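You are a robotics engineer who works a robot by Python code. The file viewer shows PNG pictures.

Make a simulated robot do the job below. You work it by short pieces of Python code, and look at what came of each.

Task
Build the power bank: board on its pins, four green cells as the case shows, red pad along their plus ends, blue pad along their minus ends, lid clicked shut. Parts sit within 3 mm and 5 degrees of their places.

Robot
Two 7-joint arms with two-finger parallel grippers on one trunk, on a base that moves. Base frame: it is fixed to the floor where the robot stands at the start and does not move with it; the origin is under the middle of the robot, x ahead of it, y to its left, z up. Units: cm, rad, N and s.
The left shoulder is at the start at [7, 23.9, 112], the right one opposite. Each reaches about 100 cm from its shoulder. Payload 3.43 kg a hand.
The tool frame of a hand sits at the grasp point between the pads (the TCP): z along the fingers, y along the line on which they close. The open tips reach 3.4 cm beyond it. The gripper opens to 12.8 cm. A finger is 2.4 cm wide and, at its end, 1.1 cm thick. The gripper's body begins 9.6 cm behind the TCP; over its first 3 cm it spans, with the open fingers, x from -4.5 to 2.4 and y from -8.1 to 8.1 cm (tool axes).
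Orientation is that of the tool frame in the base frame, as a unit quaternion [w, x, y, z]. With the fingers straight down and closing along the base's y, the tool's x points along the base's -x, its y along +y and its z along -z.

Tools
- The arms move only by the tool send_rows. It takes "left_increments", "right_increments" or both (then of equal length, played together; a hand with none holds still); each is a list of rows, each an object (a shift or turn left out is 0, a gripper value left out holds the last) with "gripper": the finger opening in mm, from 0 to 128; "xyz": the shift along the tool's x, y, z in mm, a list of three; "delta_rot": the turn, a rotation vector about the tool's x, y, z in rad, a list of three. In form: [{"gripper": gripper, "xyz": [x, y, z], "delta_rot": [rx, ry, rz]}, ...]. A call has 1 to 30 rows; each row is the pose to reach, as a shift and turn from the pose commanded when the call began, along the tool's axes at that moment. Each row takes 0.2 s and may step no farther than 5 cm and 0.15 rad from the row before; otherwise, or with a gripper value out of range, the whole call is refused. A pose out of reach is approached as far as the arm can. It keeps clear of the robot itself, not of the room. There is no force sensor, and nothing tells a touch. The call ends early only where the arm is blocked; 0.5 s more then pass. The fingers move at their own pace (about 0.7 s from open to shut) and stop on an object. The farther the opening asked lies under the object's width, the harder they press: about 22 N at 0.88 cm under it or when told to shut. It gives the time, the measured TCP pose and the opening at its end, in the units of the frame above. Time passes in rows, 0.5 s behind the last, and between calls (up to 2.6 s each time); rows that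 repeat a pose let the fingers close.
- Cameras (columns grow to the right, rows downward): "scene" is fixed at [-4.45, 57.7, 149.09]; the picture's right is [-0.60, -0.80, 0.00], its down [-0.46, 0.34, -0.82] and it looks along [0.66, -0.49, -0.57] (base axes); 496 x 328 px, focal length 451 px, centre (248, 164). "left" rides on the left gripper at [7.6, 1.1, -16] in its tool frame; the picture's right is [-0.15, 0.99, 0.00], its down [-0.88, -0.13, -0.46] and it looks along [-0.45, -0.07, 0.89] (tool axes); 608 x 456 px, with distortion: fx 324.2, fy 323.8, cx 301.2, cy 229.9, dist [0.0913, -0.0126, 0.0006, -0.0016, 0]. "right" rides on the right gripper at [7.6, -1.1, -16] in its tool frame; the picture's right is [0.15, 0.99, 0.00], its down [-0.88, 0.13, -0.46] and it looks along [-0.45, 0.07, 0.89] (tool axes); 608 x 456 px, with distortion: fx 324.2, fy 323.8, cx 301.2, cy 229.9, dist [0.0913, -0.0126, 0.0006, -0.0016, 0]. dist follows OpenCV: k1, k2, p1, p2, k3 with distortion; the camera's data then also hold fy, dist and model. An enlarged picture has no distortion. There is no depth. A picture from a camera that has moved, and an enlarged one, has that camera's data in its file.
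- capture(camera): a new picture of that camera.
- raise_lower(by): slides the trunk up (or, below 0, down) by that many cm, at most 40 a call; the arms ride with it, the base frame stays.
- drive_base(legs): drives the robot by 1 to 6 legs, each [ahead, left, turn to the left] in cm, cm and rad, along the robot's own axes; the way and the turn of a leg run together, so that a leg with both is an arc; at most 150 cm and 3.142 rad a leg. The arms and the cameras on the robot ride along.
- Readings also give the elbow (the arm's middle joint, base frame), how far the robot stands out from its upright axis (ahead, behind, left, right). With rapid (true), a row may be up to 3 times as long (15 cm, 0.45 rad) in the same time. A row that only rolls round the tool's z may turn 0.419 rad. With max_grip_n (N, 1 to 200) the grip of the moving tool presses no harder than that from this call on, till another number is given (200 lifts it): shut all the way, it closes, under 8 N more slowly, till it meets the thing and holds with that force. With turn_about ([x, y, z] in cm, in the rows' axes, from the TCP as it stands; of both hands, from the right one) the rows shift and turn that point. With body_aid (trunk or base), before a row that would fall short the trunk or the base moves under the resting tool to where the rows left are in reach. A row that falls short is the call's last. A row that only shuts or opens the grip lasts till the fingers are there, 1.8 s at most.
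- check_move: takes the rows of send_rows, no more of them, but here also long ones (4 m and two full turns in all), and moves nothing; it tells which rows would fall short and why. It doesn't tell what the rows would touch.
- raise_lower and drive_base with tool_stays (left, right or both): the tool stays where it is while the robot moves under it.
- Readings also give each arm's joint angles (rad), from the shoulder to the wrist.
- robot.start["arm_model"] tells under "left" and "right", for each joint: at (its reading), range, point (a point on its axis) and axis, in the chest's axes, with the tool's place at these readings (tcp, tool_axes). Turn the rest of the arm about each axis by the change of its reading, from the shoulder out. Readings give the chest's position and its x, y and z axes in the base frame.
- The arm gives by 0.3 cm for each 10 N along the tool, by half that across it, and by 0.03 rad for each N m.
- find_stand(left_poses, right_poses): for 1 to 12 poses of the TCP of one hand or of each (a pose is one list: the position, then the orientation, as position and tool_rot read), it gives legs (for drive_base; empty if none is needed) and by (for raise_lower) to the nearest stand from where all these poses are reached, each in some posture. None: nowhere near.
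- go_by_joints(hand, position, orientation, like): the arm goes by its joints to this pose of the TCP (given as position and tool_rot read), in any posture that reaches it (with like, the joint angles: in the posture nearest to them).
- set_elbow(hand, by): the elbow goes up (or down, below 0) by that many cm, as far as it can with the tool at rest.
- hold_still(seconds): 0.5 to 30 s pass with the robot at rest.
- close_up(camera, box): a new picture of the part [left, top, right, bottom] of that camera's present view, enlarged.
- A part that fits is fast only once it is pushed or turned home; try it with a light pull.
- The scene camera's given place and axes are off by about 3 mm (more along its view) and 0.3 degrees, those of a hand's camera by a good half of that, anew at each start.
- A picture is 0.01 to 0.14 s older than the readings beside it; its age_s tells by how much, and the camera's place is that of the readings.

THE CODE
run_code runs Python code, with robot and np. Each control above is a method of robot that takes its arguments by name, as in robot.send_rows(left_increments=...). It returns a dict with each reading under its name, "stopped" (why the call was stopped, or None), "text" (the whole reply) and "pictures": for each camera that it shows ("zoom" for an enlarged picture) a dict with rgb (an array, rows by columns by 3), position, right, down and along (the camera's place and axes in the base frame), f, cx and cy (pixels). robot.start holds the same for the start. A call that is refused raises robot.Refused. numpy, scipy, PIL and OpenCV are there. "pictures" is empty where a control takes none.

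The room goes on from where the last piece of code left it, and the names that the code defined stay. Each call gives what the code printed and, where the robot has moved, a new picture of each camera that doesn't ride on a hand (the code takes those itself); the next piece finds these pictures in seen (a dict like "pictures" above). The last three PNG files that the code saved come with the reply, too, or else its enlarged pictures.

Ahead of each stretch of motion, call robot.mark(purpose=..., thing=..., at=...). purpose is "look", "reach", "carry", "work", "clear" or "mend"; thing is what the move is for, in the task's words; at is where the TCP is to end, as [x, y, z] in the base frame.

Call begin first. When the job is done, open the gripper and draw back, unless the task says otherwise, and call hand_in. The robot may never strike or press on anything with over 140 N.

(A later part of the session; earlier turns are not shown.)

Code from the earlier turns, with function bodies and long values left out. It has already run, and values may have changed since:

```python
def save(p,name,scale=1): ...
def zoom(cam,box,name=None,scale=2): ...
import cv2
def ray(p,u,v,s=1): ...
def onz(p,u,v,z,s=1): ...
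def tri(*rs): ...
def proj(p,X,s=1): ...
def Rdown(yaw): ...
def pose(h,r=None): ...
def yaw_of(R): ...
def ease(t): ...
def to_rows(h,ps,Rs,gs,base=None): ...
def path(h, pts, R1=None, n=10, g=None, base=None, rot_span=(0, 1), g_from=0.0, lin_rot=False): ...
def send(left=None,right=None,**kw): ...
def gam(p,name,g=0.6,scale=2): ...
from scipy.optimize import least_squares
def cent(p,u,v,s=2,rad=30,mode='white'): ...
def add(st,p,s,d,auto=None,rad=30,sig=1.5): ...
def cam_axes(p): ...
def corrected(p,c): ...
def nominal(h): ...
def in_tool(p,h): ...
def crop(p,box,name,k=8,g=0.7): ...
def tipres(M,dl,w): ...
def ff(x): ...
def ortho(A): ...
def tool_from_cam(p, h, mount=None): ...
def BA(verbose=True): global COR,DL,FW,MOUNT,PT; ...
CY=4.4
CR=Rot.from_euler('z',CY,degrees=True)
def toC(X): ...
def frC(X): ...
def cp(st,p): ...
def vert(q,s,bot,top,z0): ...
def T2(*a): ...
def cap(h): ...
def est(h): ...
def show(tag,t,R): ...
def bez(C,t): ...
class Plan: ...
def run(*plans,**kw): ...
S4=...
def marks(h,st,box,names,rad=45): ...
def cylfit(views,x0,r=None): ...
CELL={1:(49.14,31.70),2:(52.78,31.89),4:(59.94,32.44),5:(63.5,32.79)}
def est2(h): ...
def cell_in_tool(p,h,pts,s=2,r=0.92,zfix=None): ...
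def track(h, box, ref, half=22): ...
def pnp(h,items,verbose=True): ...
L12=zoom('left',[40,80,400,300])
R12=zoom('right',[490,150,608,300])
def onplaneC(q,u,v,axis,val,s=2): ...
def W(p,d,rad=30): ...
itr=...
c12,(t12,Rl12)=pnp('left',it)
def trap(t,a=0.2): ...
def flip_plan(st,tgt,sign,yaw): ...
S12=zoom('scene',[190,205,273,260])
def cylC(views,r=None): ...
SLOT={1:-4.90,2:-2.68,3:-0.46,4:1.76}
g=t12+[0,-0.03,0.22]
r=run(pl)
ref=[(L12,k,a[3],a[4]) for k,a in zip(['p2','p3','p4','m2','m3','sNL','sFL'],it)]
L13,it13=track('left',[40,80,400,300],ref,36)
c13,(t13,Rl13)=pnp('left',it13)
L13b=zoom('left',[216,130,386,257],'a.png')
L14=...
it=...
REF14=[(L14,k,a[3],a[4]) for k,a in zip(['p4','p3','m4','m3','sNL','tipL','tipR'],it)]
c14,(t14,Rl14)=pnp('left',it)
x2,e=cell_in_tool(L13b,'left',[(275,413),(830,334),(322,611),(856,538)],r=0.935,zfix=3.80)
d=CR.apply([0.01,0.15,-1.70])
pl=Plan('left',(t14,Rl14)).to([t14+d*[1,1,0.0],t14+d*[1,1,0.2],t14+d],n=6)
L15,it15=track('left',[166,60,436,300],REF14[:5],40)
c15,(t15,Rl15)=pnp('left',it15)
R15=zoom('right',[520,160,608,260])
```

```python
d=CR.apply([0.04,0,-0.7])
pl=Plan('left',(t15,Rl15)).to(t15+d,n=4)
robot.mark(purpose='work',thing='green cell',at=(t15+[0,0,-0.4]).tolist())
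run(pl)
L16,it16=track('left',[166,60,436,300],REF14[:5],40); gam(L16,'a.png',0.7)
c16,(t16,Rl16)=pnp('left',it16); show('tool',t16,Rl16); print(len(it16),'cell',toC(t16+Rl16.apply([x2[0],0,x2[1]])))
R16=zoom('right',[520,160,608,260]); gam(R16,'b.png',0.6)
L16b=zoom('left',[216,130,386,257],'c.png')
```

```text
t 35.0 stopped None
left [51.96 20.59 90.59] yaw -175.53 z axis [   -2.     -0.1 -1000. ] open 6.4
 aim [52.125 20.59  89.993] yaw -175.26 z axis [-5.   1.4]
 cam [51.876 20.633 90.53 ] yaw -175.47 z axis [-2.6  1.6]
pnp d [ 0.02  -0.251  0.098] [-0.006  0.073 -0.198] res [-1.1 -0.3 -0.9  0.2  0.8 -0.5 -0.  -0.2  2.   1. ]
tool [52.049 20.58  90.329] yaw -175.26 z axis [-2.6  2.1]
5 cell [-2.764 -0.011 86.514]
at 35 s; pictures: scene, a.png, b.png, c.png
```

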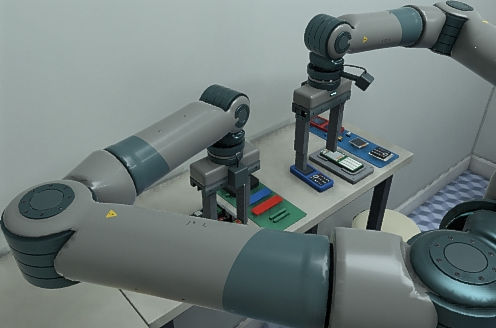

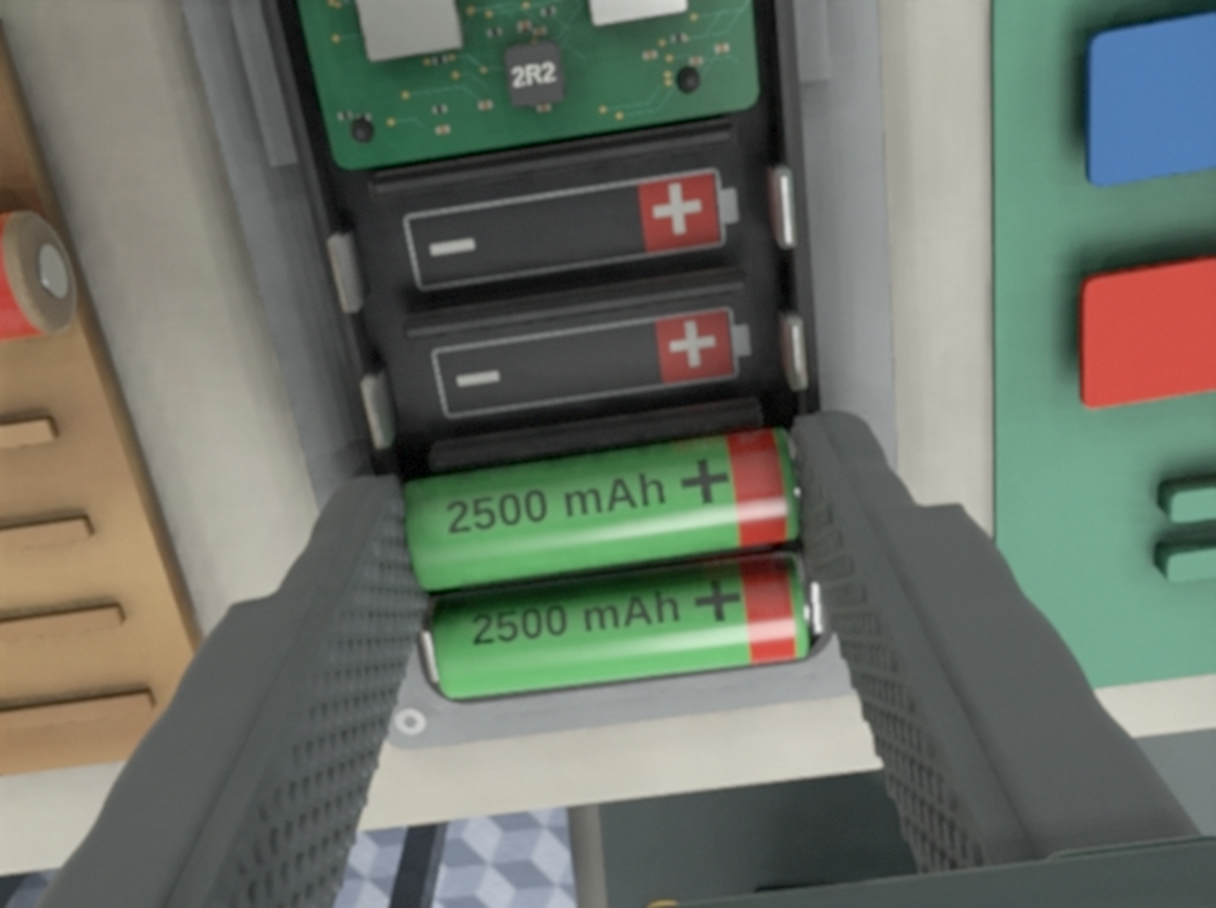

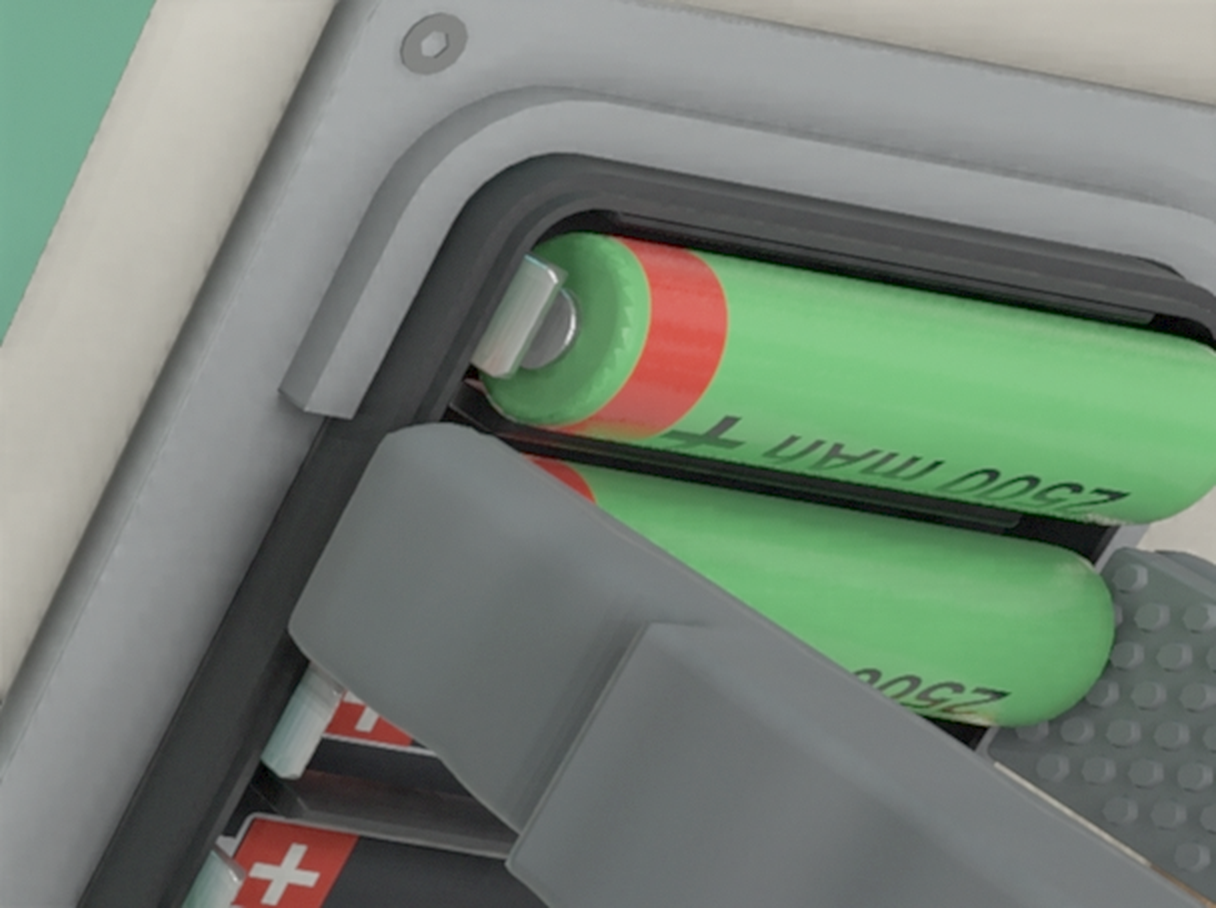

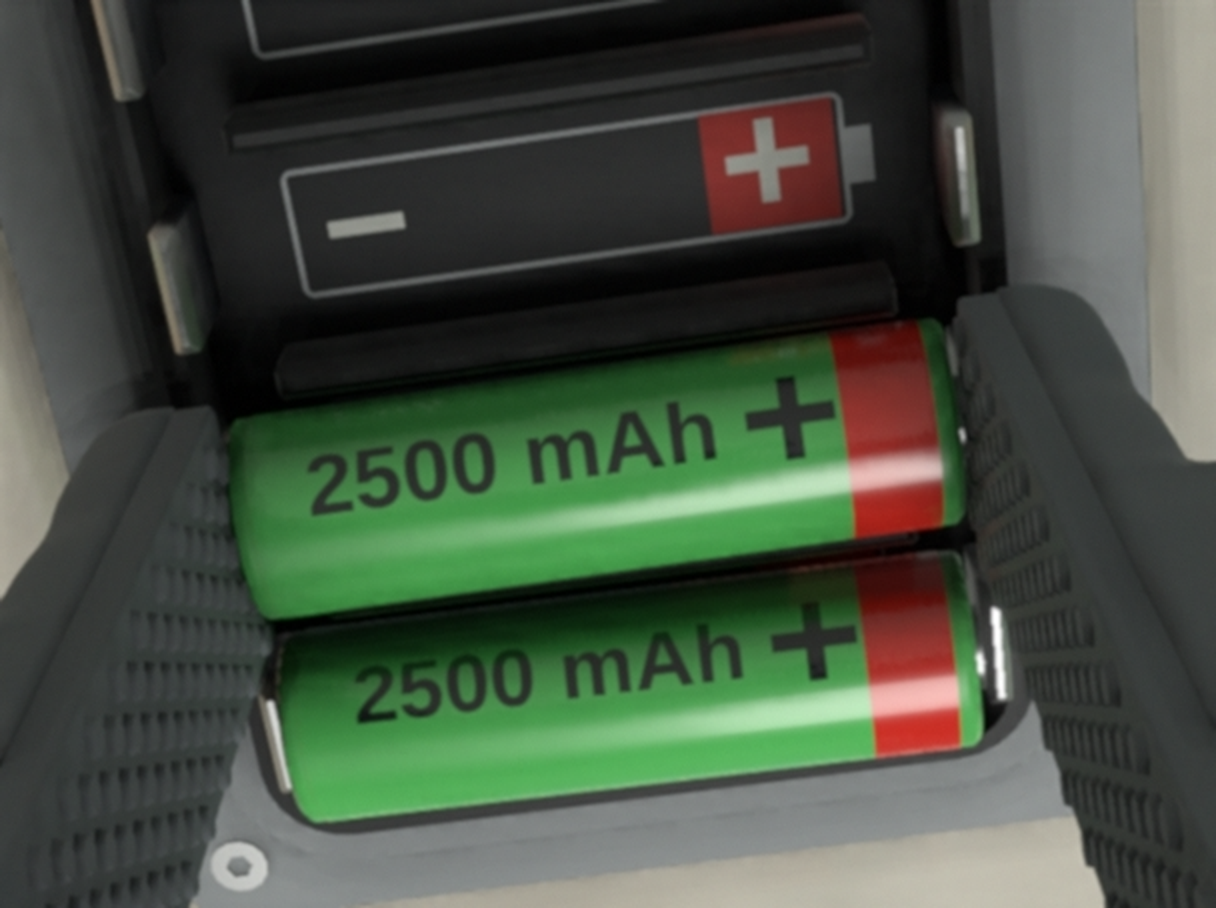

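```python
tc=np.array([t16[0]+0.05,t16[1],89.78])
pl=Plan('left',(tc,Rl16)).to([tc[0],tc[1],90.38],n=1).grip(72,1).to([tc[0],tc[1],92.3],n=3)
robot.mark(purpose='clear',thing='green cell',at=[tc[0],tc[1],92.3])
run(pl)
R17=zoom('right',[520,160,608,260]); gam(R17,'a.png',0.6)
L17,it17=track('left',[166,60,436,300],REF14[:5],40)
c17,(t17,Rl17)=pnp('left',it17); show('tool',t17,Rl17)
L17b=zoom('left',[216,130,386,257],'b.png')
```

```text
t 36.7 stopped None
left [52.13 20.71 92.41] yaw -175.53 z axis [   -4.     -0.2 -1000. ] open 7.2
 aim [52.099 20.58  92.3  ] yaw -175.26 z axis [-2.6  2.1]
 cam [52.029 20.659 92.288] yaw -175.50 z axis [-6.2 -0.1]
pnp d [ 0.066 -0.104 -0.154] [-0.026  0.085 -0.286] res [-0.6 -0.1 -1.  -0.1  0.6 -0.3 -0.4 -0.9 21.1 18.9]
tool [52.177 20.559 92.38 ] yaw -175.21 z axis [-6.6  0.9]
at 37 s; pictures: scene, a.png, b.png
```

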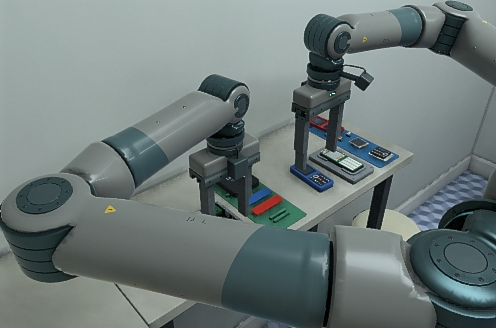

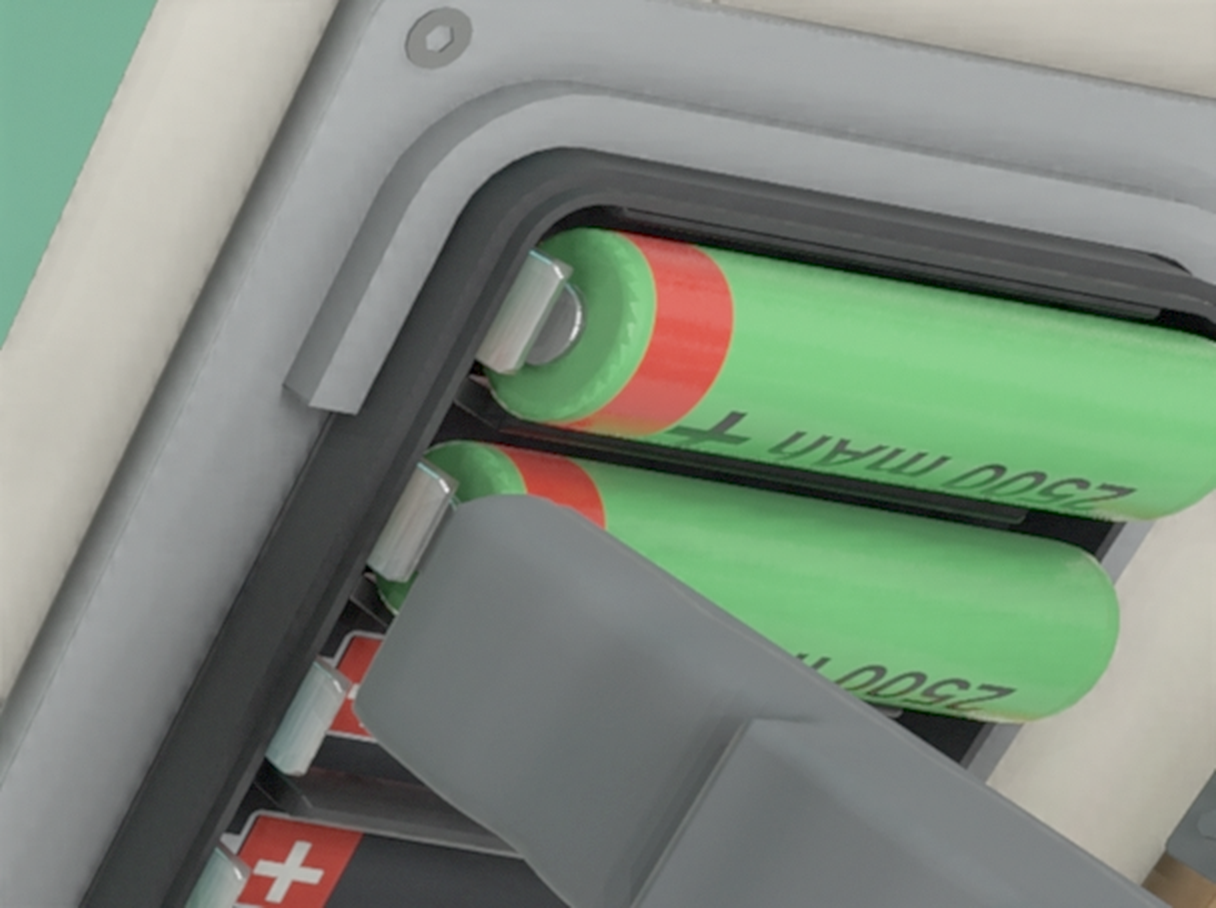

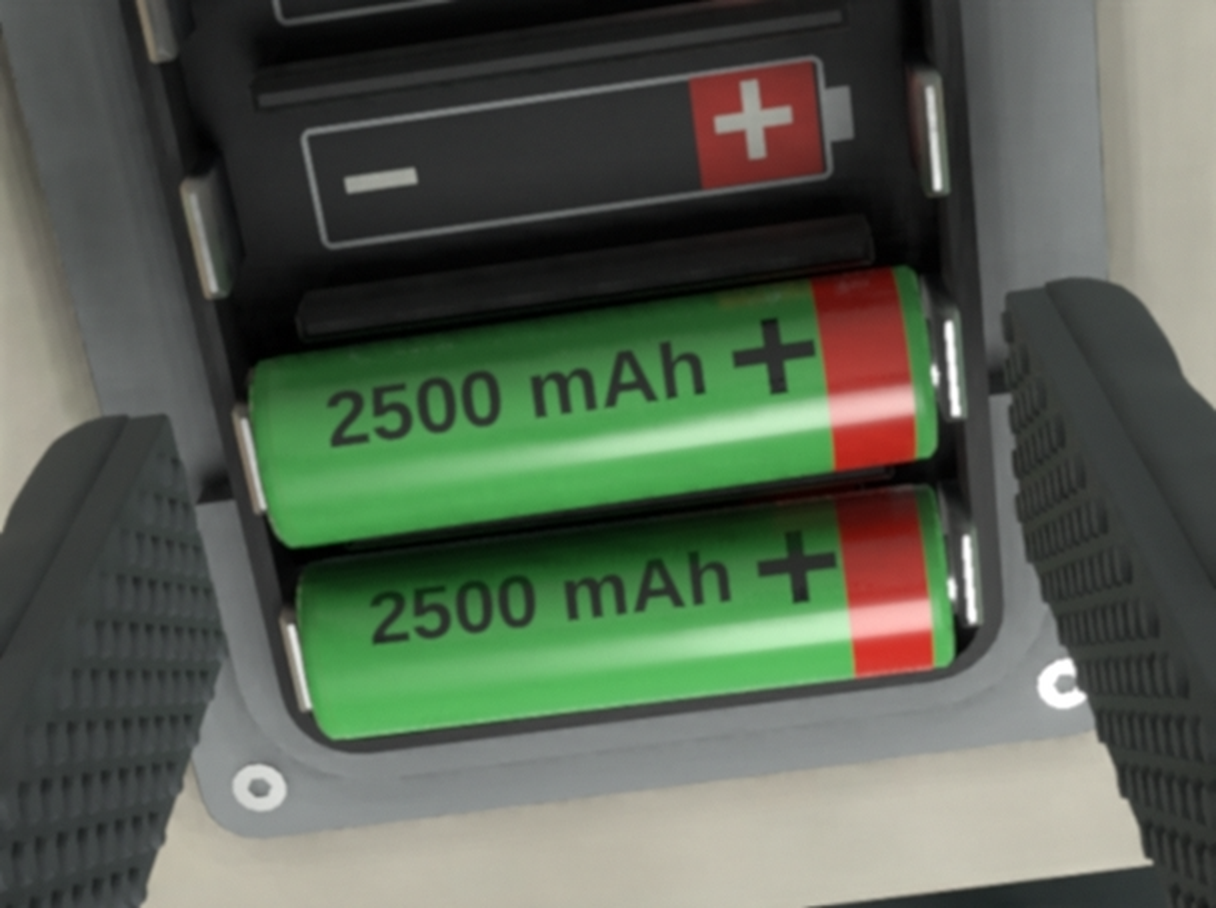

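```python
it=W(L17b,dict(p3=(753,119),m3=(380,181)),50)+[(L17b,2,PT['sNL'],260,787),(L17b,2,PT['sNR'],1064,683)]+it17[:4]
c17,(t17,Rl17)=pnp('left',it); show('tool',t17,Rl17)
def right_case_cam():
    p,itr_=track('right',[490,150,608,300],REFR,40); c,_=pnp('right',itr_); return c
REFR=[(R12,k,a[3],a[4]) for k,a in zip(['p2','p3','p4','m2','m3','m4','sNR'],itr)]
cr=right_case_cam()
def cylC(views,x0,r=0.93):
    def f(x):
        a=frC([x[0],0,x[1]]); d=CR.apply([x[2],1,x[3]]); d/=np.linalg.norm(d); out=[]
        for q,s,pts in views:
            for u,v in pts:
                o,e=ray(q,u,v,s); n=np.cross(e,d); n/=np.linalg.norm(n); out.append(abs((o-a)@n)-r)
        return out
    s=least_squares(f,[x0,86.55,0,0]); return s.x,s.fun
qr=corrected(R17,cr); ql=corrected(L17b,c17)
print(cylC([(qr,2,[(650,236),(1150,321),(600,433),(1100,517)]),(ql,2,[(330,561),(900,486),(350,737),(920,670)])],-4.9))
print(cylC([(qr,2,[(510,446),(1050,541),(870,699),(1000,722)]),(ql,2,[(290,355),(880,269),(310,546),(900,461)])],-2.7))
```

```text
pnp d [ 0.057 -0.103  0.046] [ 0.126  0.03  -0.07 ] res [ 0.5  0.4 -0.   0.7 -0.6 -0.9  0.6 -0.8 -0.  -0.7  0.2  0.3 -0.4  0.2 -0.8  0.6]
tool [52.13  20.586 92.182] yaw -175.42 z axis [-4.  -0.1]
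pnp d [-0.044 -0.115  0.069] [ 0.02  -0.013 -0.04 ] res [ 0.1 -0.1 -0.1  0. ]
(array([-4.907, 86.72 , -0.003, -0.025]), array([ 0.007,  0.02 ,  0.007,  0.02 , -0.02 ,  0.001, -0.02 , -0.   ]))
(array([-2.673, 86.739, -0.004,  0.008]), array([-0.005, -0.017, -0.015, -0.004,  0.002, -0.007,  0.003, -0.006]))
at 37 s; pictures: 132_zoom.png
```

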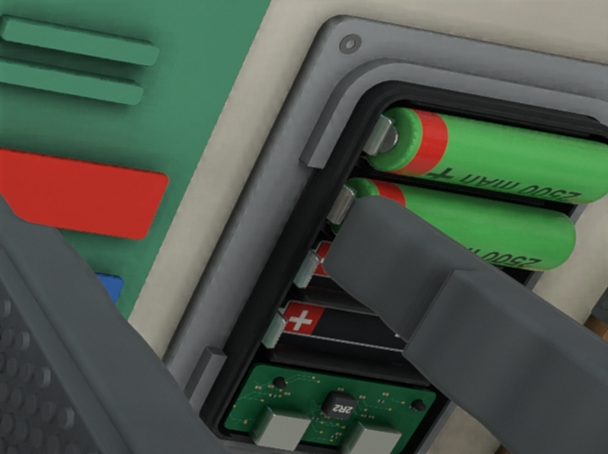

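```python
def band_pts(p,box,s=2):
    # points on the red/green borders inside a box (2x coordinates)
    im=cv2.GaussianBlur(p['rgb'].astype(np.float32),(0,0),0.7); a=im[...,0]-im[...,1]; pts=[]
    x0,y0,x1,y1=[int(b/s) for b in box]
    for y in range(y0,y1):
        for x in range(x0,x1):
            if a[y,x]*a[y,x+1]<0 and min(a[y,x-3],a[y,x+4])<-25 and max(a[y,x-3],a[y,x+4])>25:
                pts.append(((x+.5+a[y,x]/(a[y,x]-a[y,x+1]))*s,(y+.5)*s,np.sign(a[y,x+1])))
    return np.array(pts)
def bandfit(views,x0,r=0.93):
    th=np.linspace(-0.3,np.pi+0.3,400)
    def f(x):
        out=[]
        for q,pts,flip in views:
            for sg,y in ((1,x[2]),(-1,x[3])):
                C=proj(q,frC(np.c_[x[0]+r*np.cos(th),np.full(len(th),y),x[1]+r*np.sin(th)]),2)
                P_=pts[pts[:,2]==sg*flip][:,:2]
                if len(P_): out+=list(np.linalg.norm(P_[:,None]-C[None],axis=2).min(1))
        return np.array(out)
    s=least_squares(f,[x0,86.6,-2.95,-2.2],loss='soft_l1',diff_step=1e-4,x_scale=0.1); return s.x,np.sqrt(np.mean(s.fun**2)),len(s.fun)
print(bandfit([(qr,band_pts(R17,(570,240,750,420)),1),(ql,band_pts(L17b,(820,500,950,665)),-1)],-4.9))
print(bandfit([(qr,band_pts(R17,(500,450,620,520)),1),(ql,band_pts(L17b,(800,285,930,455)),-1)],-2.7))
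```

```text
(array([-4.883, 86.793, -2.919, -2.117]), np.float64(0.6797804858412123), 321)
(array([-2.662, 86.704, -2.945, -2.136]), np.float64(0.5947152357161004), 211)
at 37 s; pictures: none, as the robot has not moved
```

```python
top=frC([SLOT[1],0,91.9]); low=frC([SLOT[1],0,90.05])
pl=Plan('left',(t17+[0,0,0.08],Rl17)).to(top,n=3,g=36).to(low,n=5)
robot.mark(purpose='work',thing='green cell',at=frC([SLOT[1],0,90.85]).tolist())
run(pl)
R18=zoom('right',[520,160,608,260]); gam(R18,'a.png',0.6)
L18b=zoom('left',[216,100,386,227],'b.png')
L18=zoom('left',[166,30,436,270],'c.png')
```

```text
t 38.4 stopped None
left [49.8  20.36 90.96] yaw -175.41 z axis [    0.1    -2.  -1000. ] open 3.6
 aim [49.826 20.428 90.05 ] yaw -175.42 z axis [-4.  -0.1]
 cam [49.692 20.516 90.831] yaw -175.37 z axis [-1.5 -0.4]
at 38 s; pictures: scene, a.png, b.png, c.png
```

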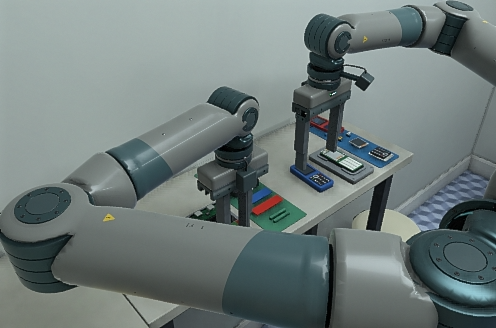

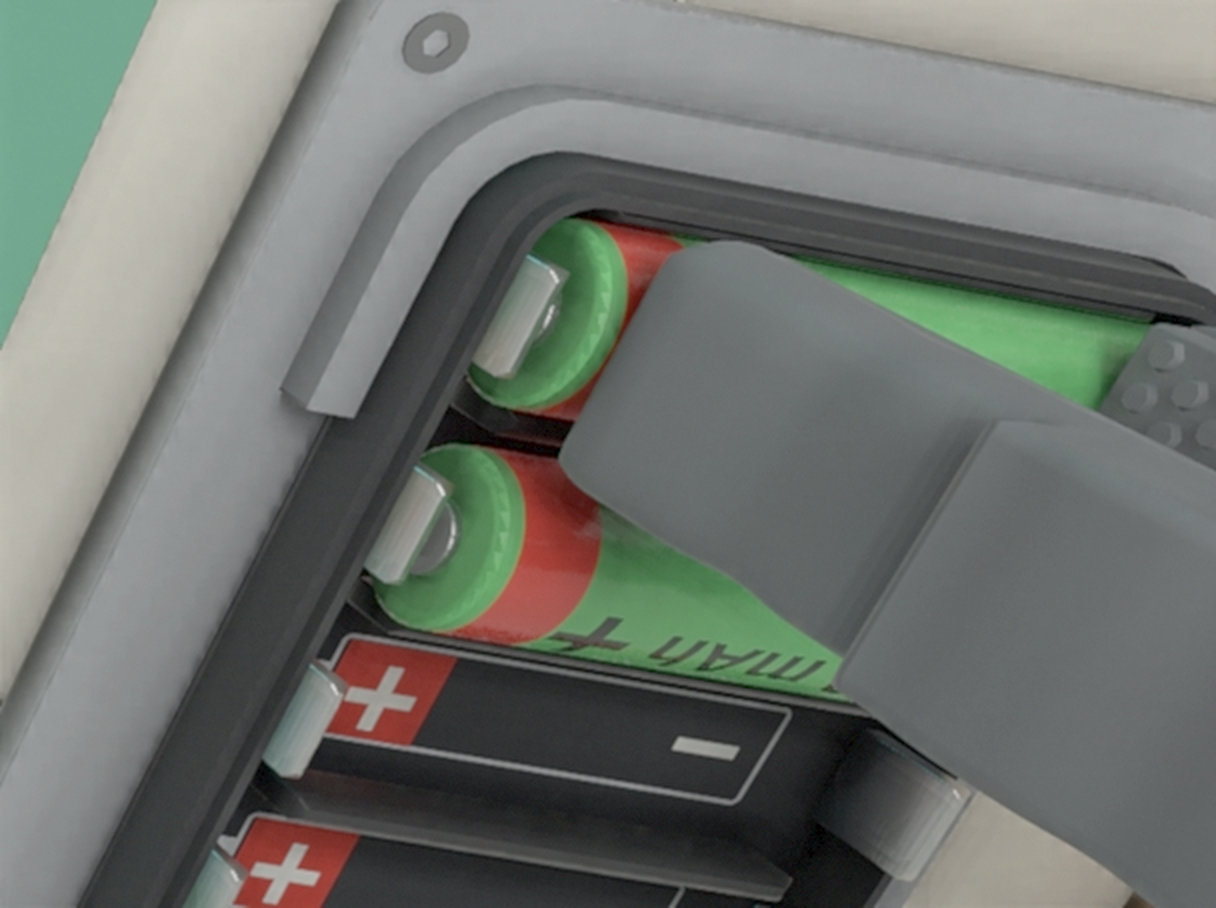

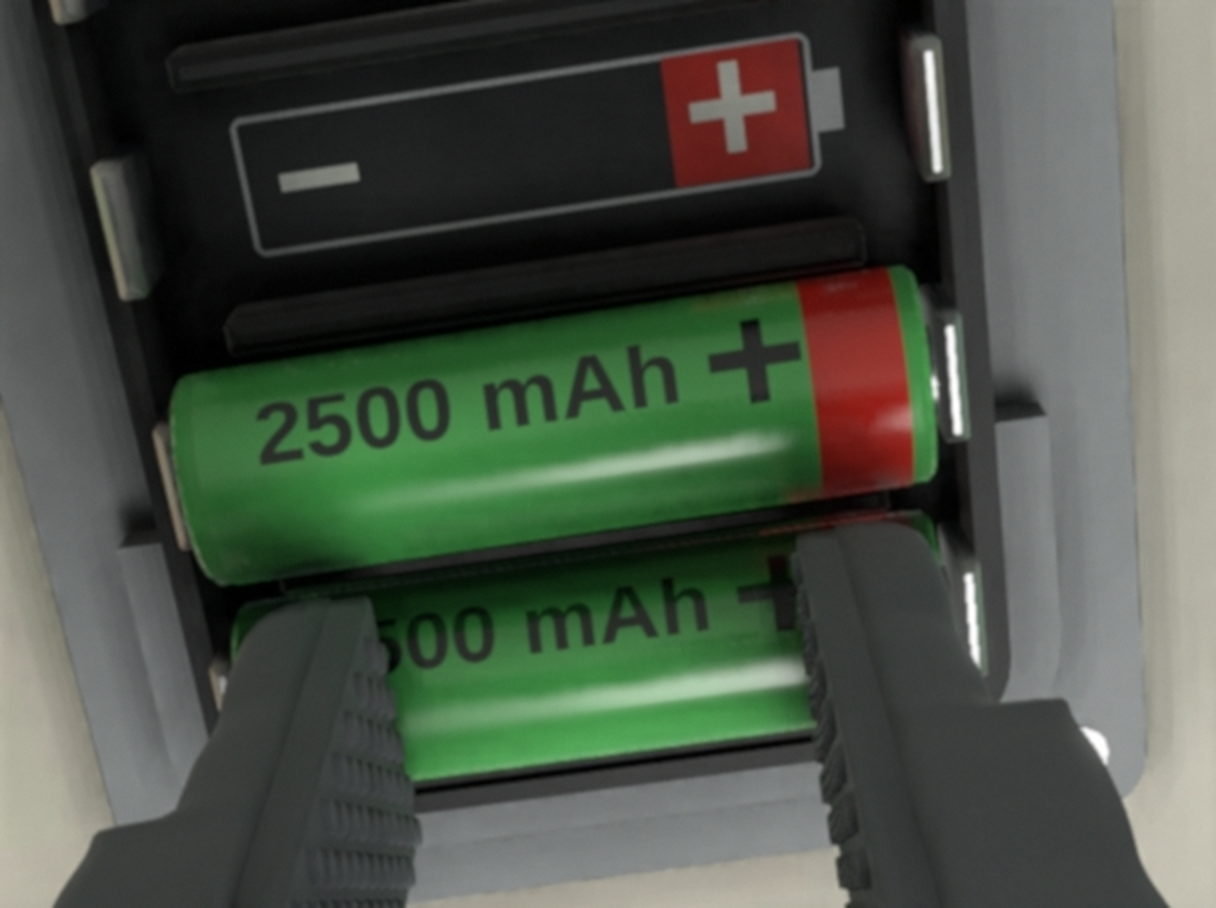

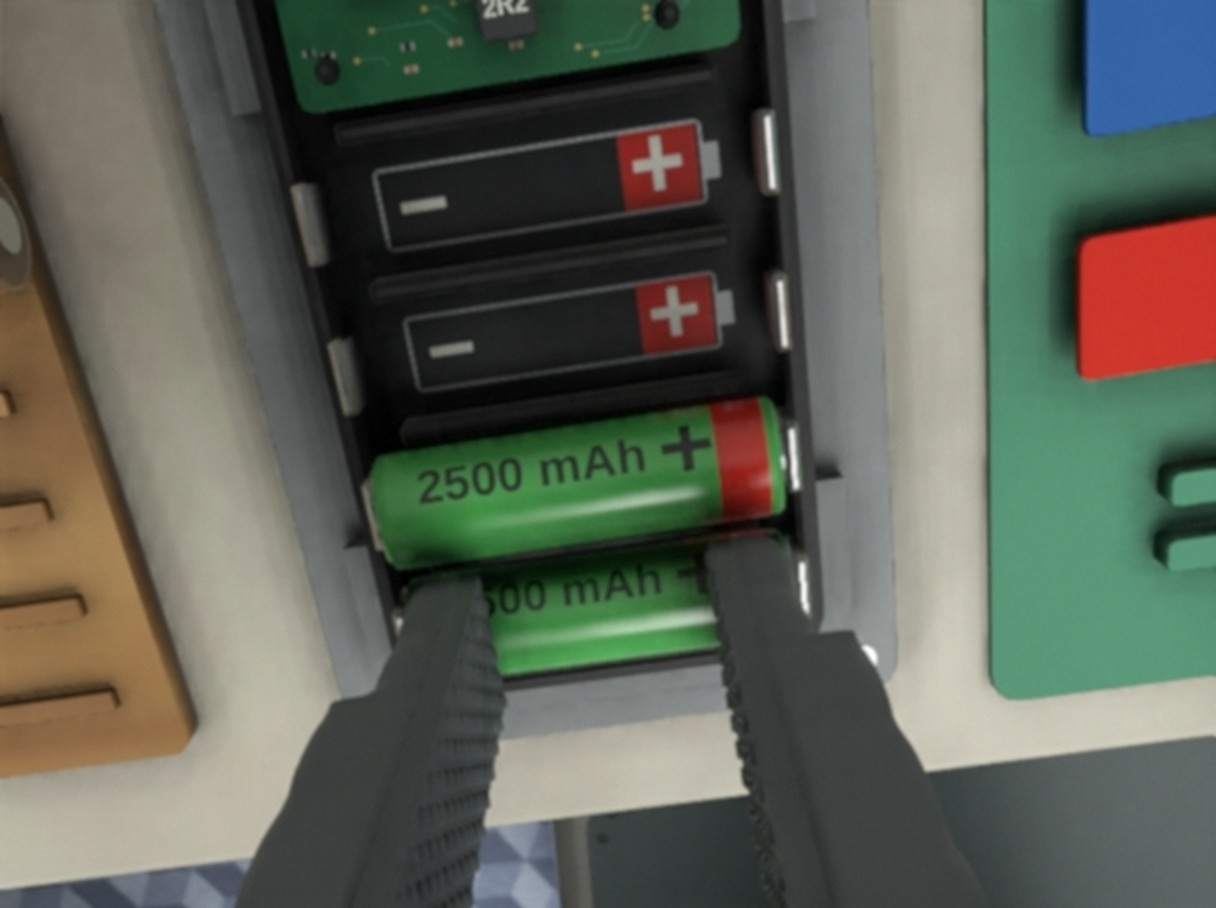

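```python
low1=low.copy()
up1=frC([SLOT[1],0,92.4]); up2=frC([SLOT[2],0,92.4]); low=frC([SLOT[2],0,90.05])
pl=Plan('left',(low1,Rl17)).to([up1+[0,0,0.3],up2+[0,0,1.3],up2,low],n=9)
for p,_,_ in pl.L: print(toC(p))
robot.mark(purpose='work',thing='green cell',at=frC([SLOT[2],0,90.85]).tolist())
run(pl)
R19=zoom('right',[520,160,608,260]); gam(R19,'a.png',0.6)
L19b=zoom('left',[216,130,386,257],'b.png')
```

```text
[-4.885  0.    90.402]
[-4.722 -0.    91.225]
[-4.284 -0.    92.096]
[-3.67   0.    92.618]
[-3.123  0.    92.569]
[-2.805 -0.    91.985]
[-2.696  0.    91.126]
[-2.68   0.    90.365]
[-2.68  0.   90.05]
t 40.5 stopped None
left [52.   20.63 90.85] yaw -175.41 z axis [   -2.     -0.1 -1000. ] open 3.6
 aim [52.039 20.599 90.05 ] yaw -175.42 z axis [-4.  -0.1]
 cam [51.954 20.828 90.825] yaw -175.48 z axis [-3.3 -0.7]
at 41 s; pictures: scene, a.png, b.png
```

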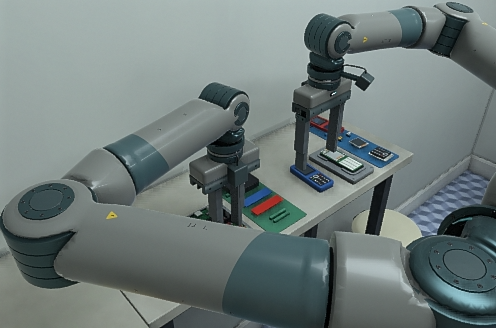

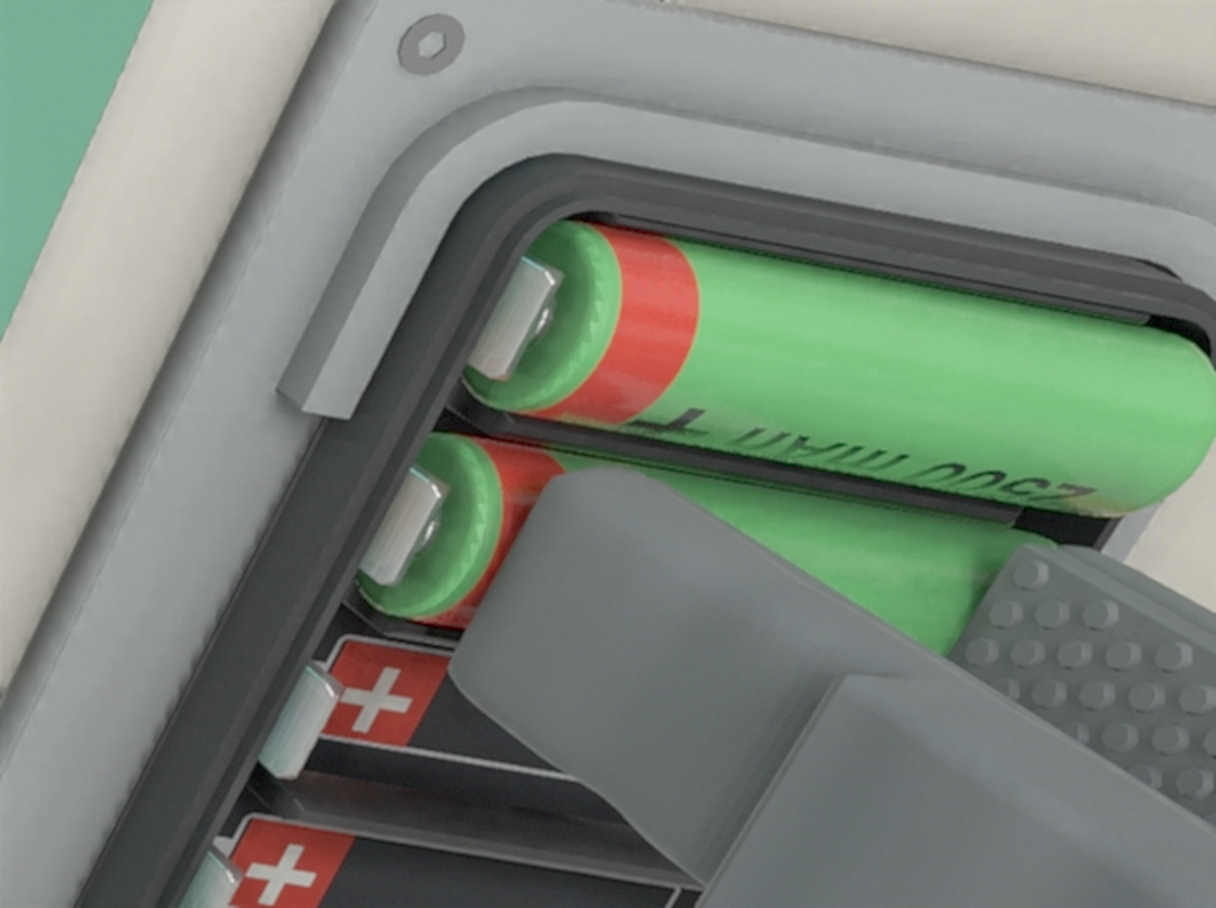

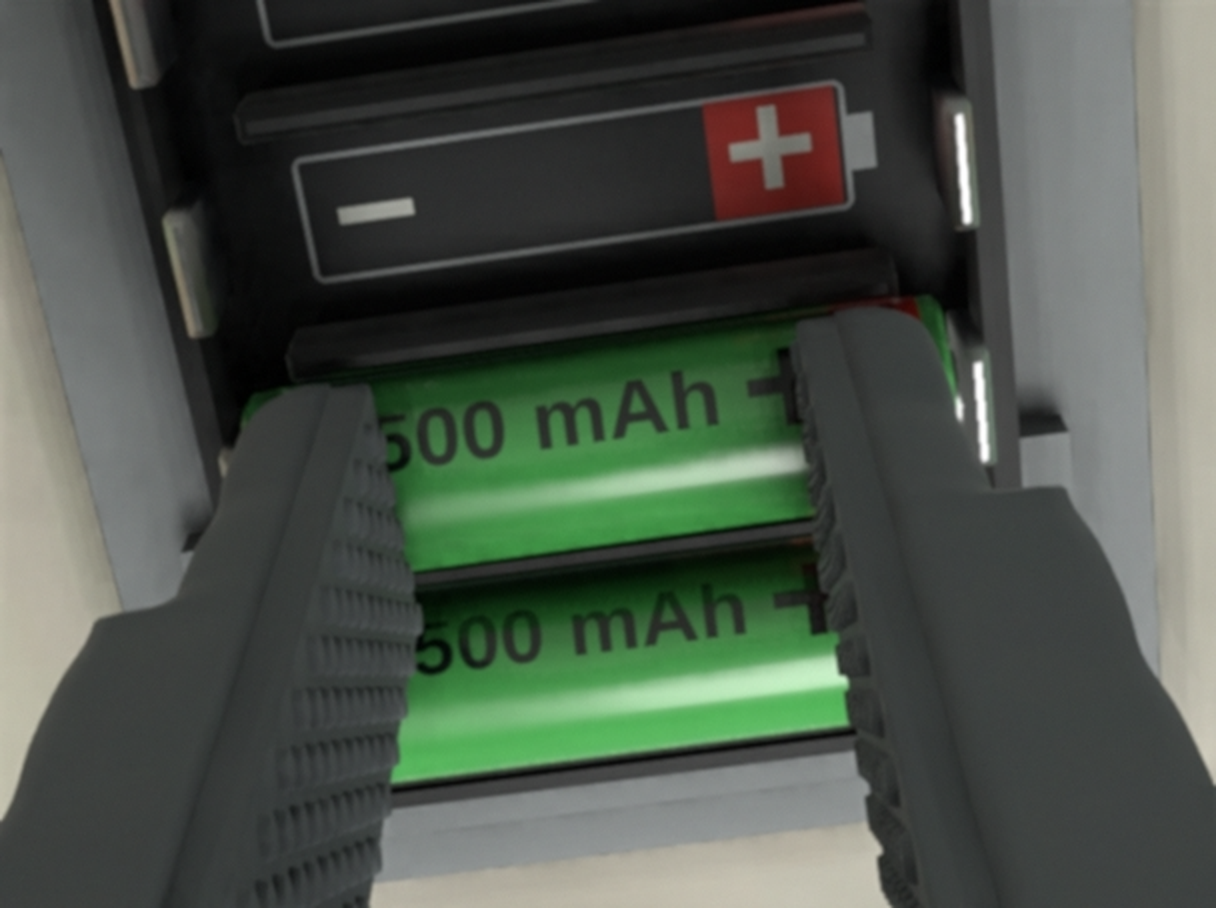

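```python
cr12,_=pnp('right',itr); qr=corrected(R12,cr12); ql=corrected(L14,c14); qs=cp('S',S12)
X,e=tri(ray(qs,212,100,2),ray(qr,684,818,2),ray(ql,531,73,2)); print('2R2',toC(X),e)
print('d1',toC(tri(ray(qr,808,804,2),ray(ql,401,118,2))[0]),'d3',toC(tri(ray(qr,627,755,2),ray(ql,611,112,2))[0]))
print('held: 2R2 above holes',PT['r24'][2]-(PT['hL4'][2]+PT['hR4'][2])/2,'mat',PT['r2'][2]-PT['hL'][2],'post',PT['postL'][2],'rib',PT['ribFL'][2])
Rb=zoom('right',[490,245,580,312]); gam(Rb,'a.png',0.5)
crop(S12,(70,0,230,110),'b.png',7,0.55)
crop(S4,(90,100,290,250),'c.png',6,0.55)
```

```text
pnp d [-0.094 -0.083  0.062] [-0.022  0.023 -0.096] res [ 0.4  0.1  0.3  0.   0.  -0.1  0.1  0.3  0.   0.  -0.1 -0.3 -1.1 -0.1]
2R2 [ 4.121  0.043 86.817] [0.018 0.03  0.02 ]
d1 [ 3.741  2.28  86.433] d3 [ 3.352 -1.109 86.435]
held: 2R2 above holes 0.42088383862396483 mat 0.44367766577558143 post 86.26777058971851 rib 86.26628902265246
at 41 s; pictures: a.png, b.png, c.png
```

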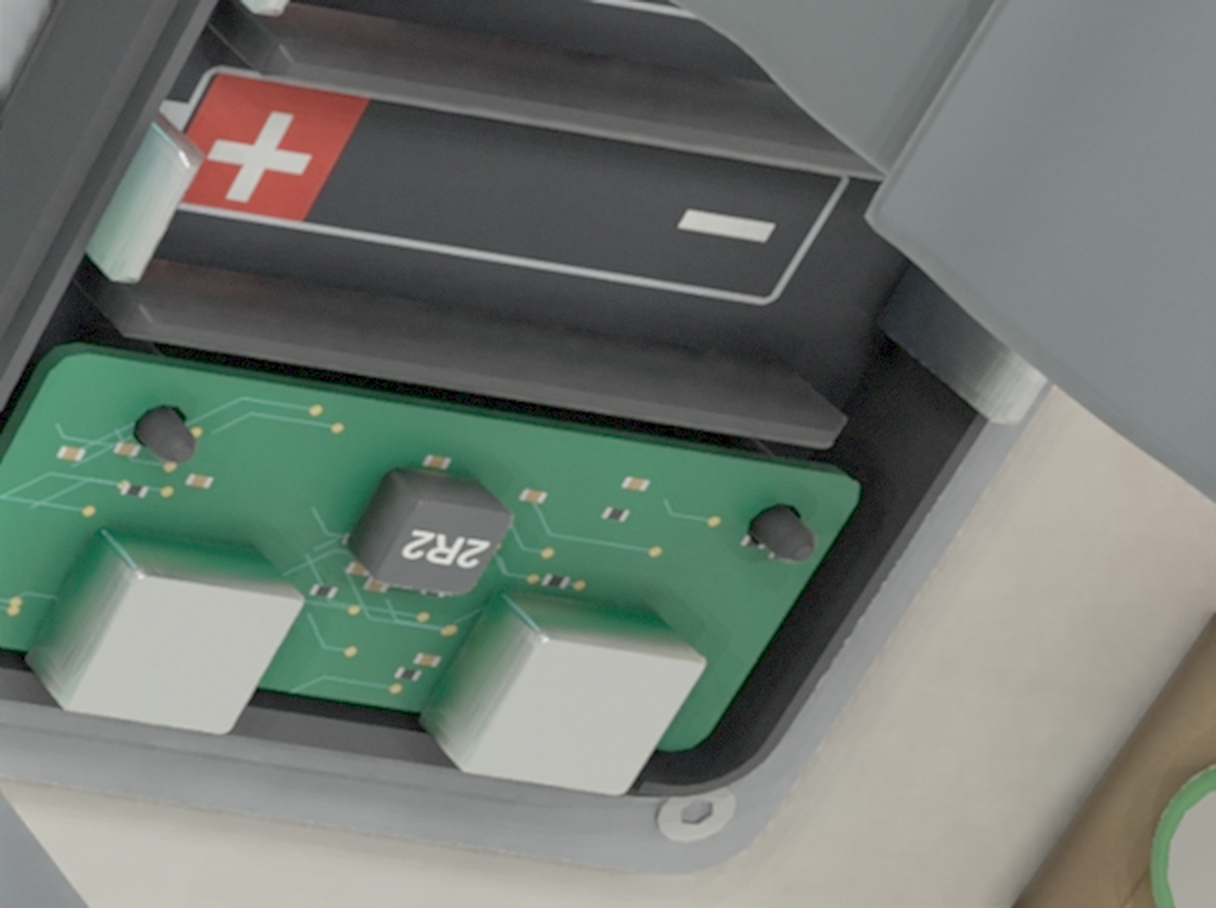

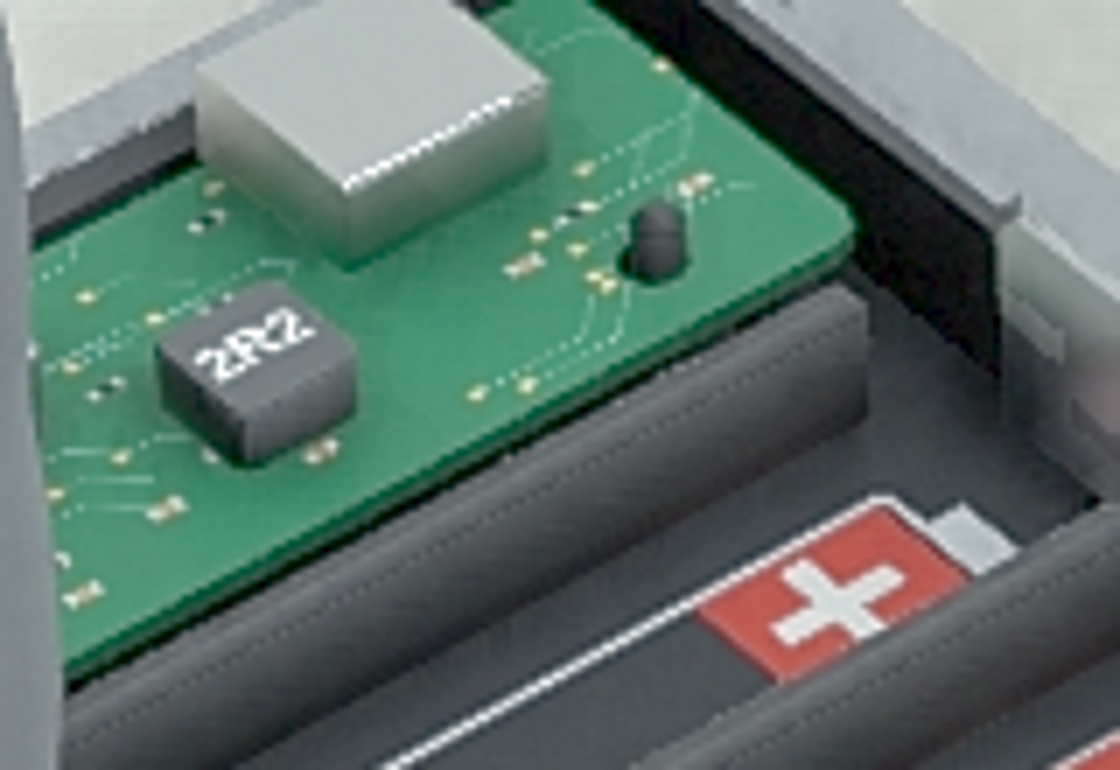

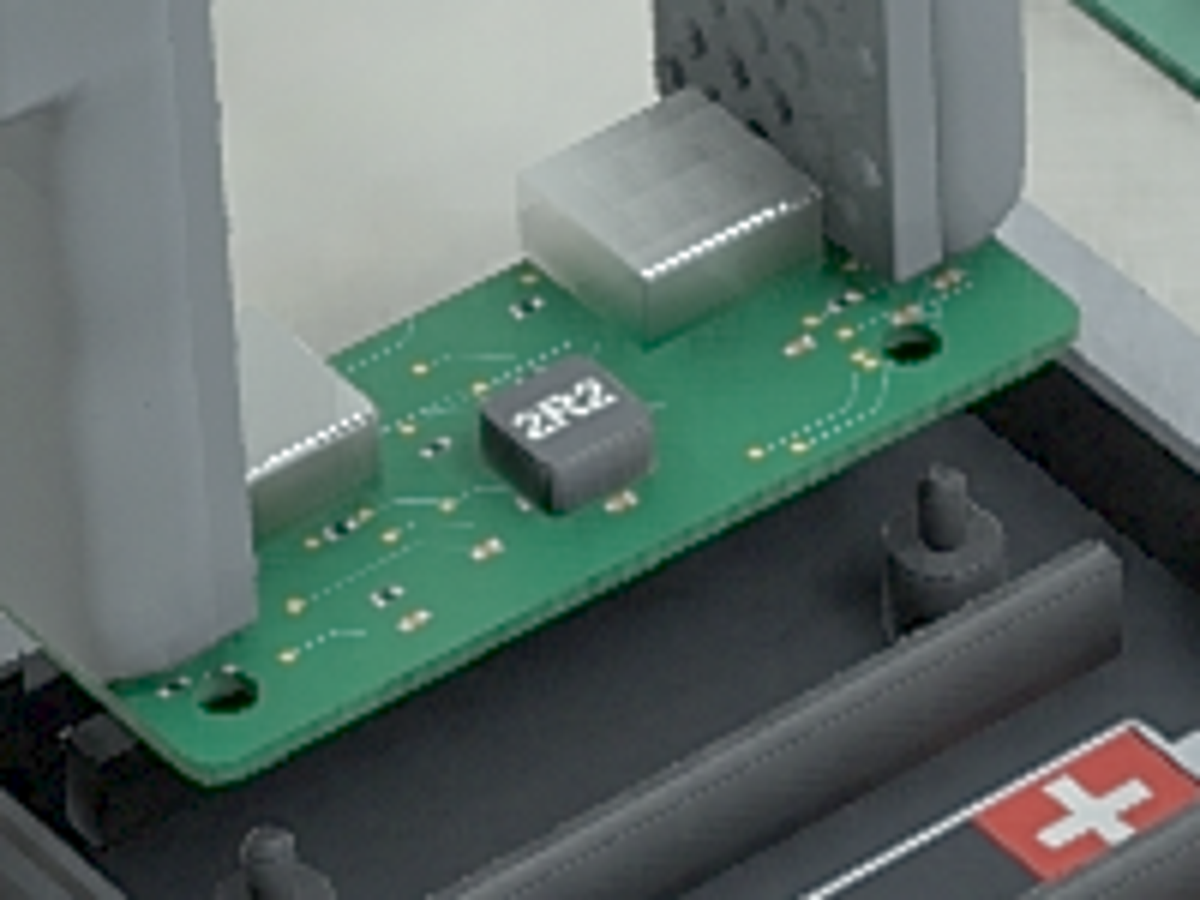

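```python
g=np.array([*CELL[4],90.36])+[0,0.04,0]
pl=Plan('left',(low,Rl17)).to([low+[0,0,6],g+[0,0,6.5],g],Rdown(4.3-180),n=12,g=80,g_at=0.22)
robot.mark(purpose='reach',thing='green cell',at=g.tolist())
run(pl)
L20=zoom('left',[200,80,560,350]); gam(L20,'a.png',0.8)
L20b=zoom('left',[216,130,386,257],'b.png')
R20=zoom('right',[490,150,608,300]); gam(R20,'c.png',0.7)
```

```text
t 43.4 stopped None
left [59.97 32.59 90.48] yaw -175.41 z axis [    0.2    -4.  -1000. ] open 8.0
 aim [59.94 32.48 90.36] yaw -175.70 z axis [-0.  0.]
 cam [59.863 32.505 90.319] yaw -175.37 z axis [-0.2 -6.7]
at 43 s; pictures: scene, a.png, b.png, c.png
```

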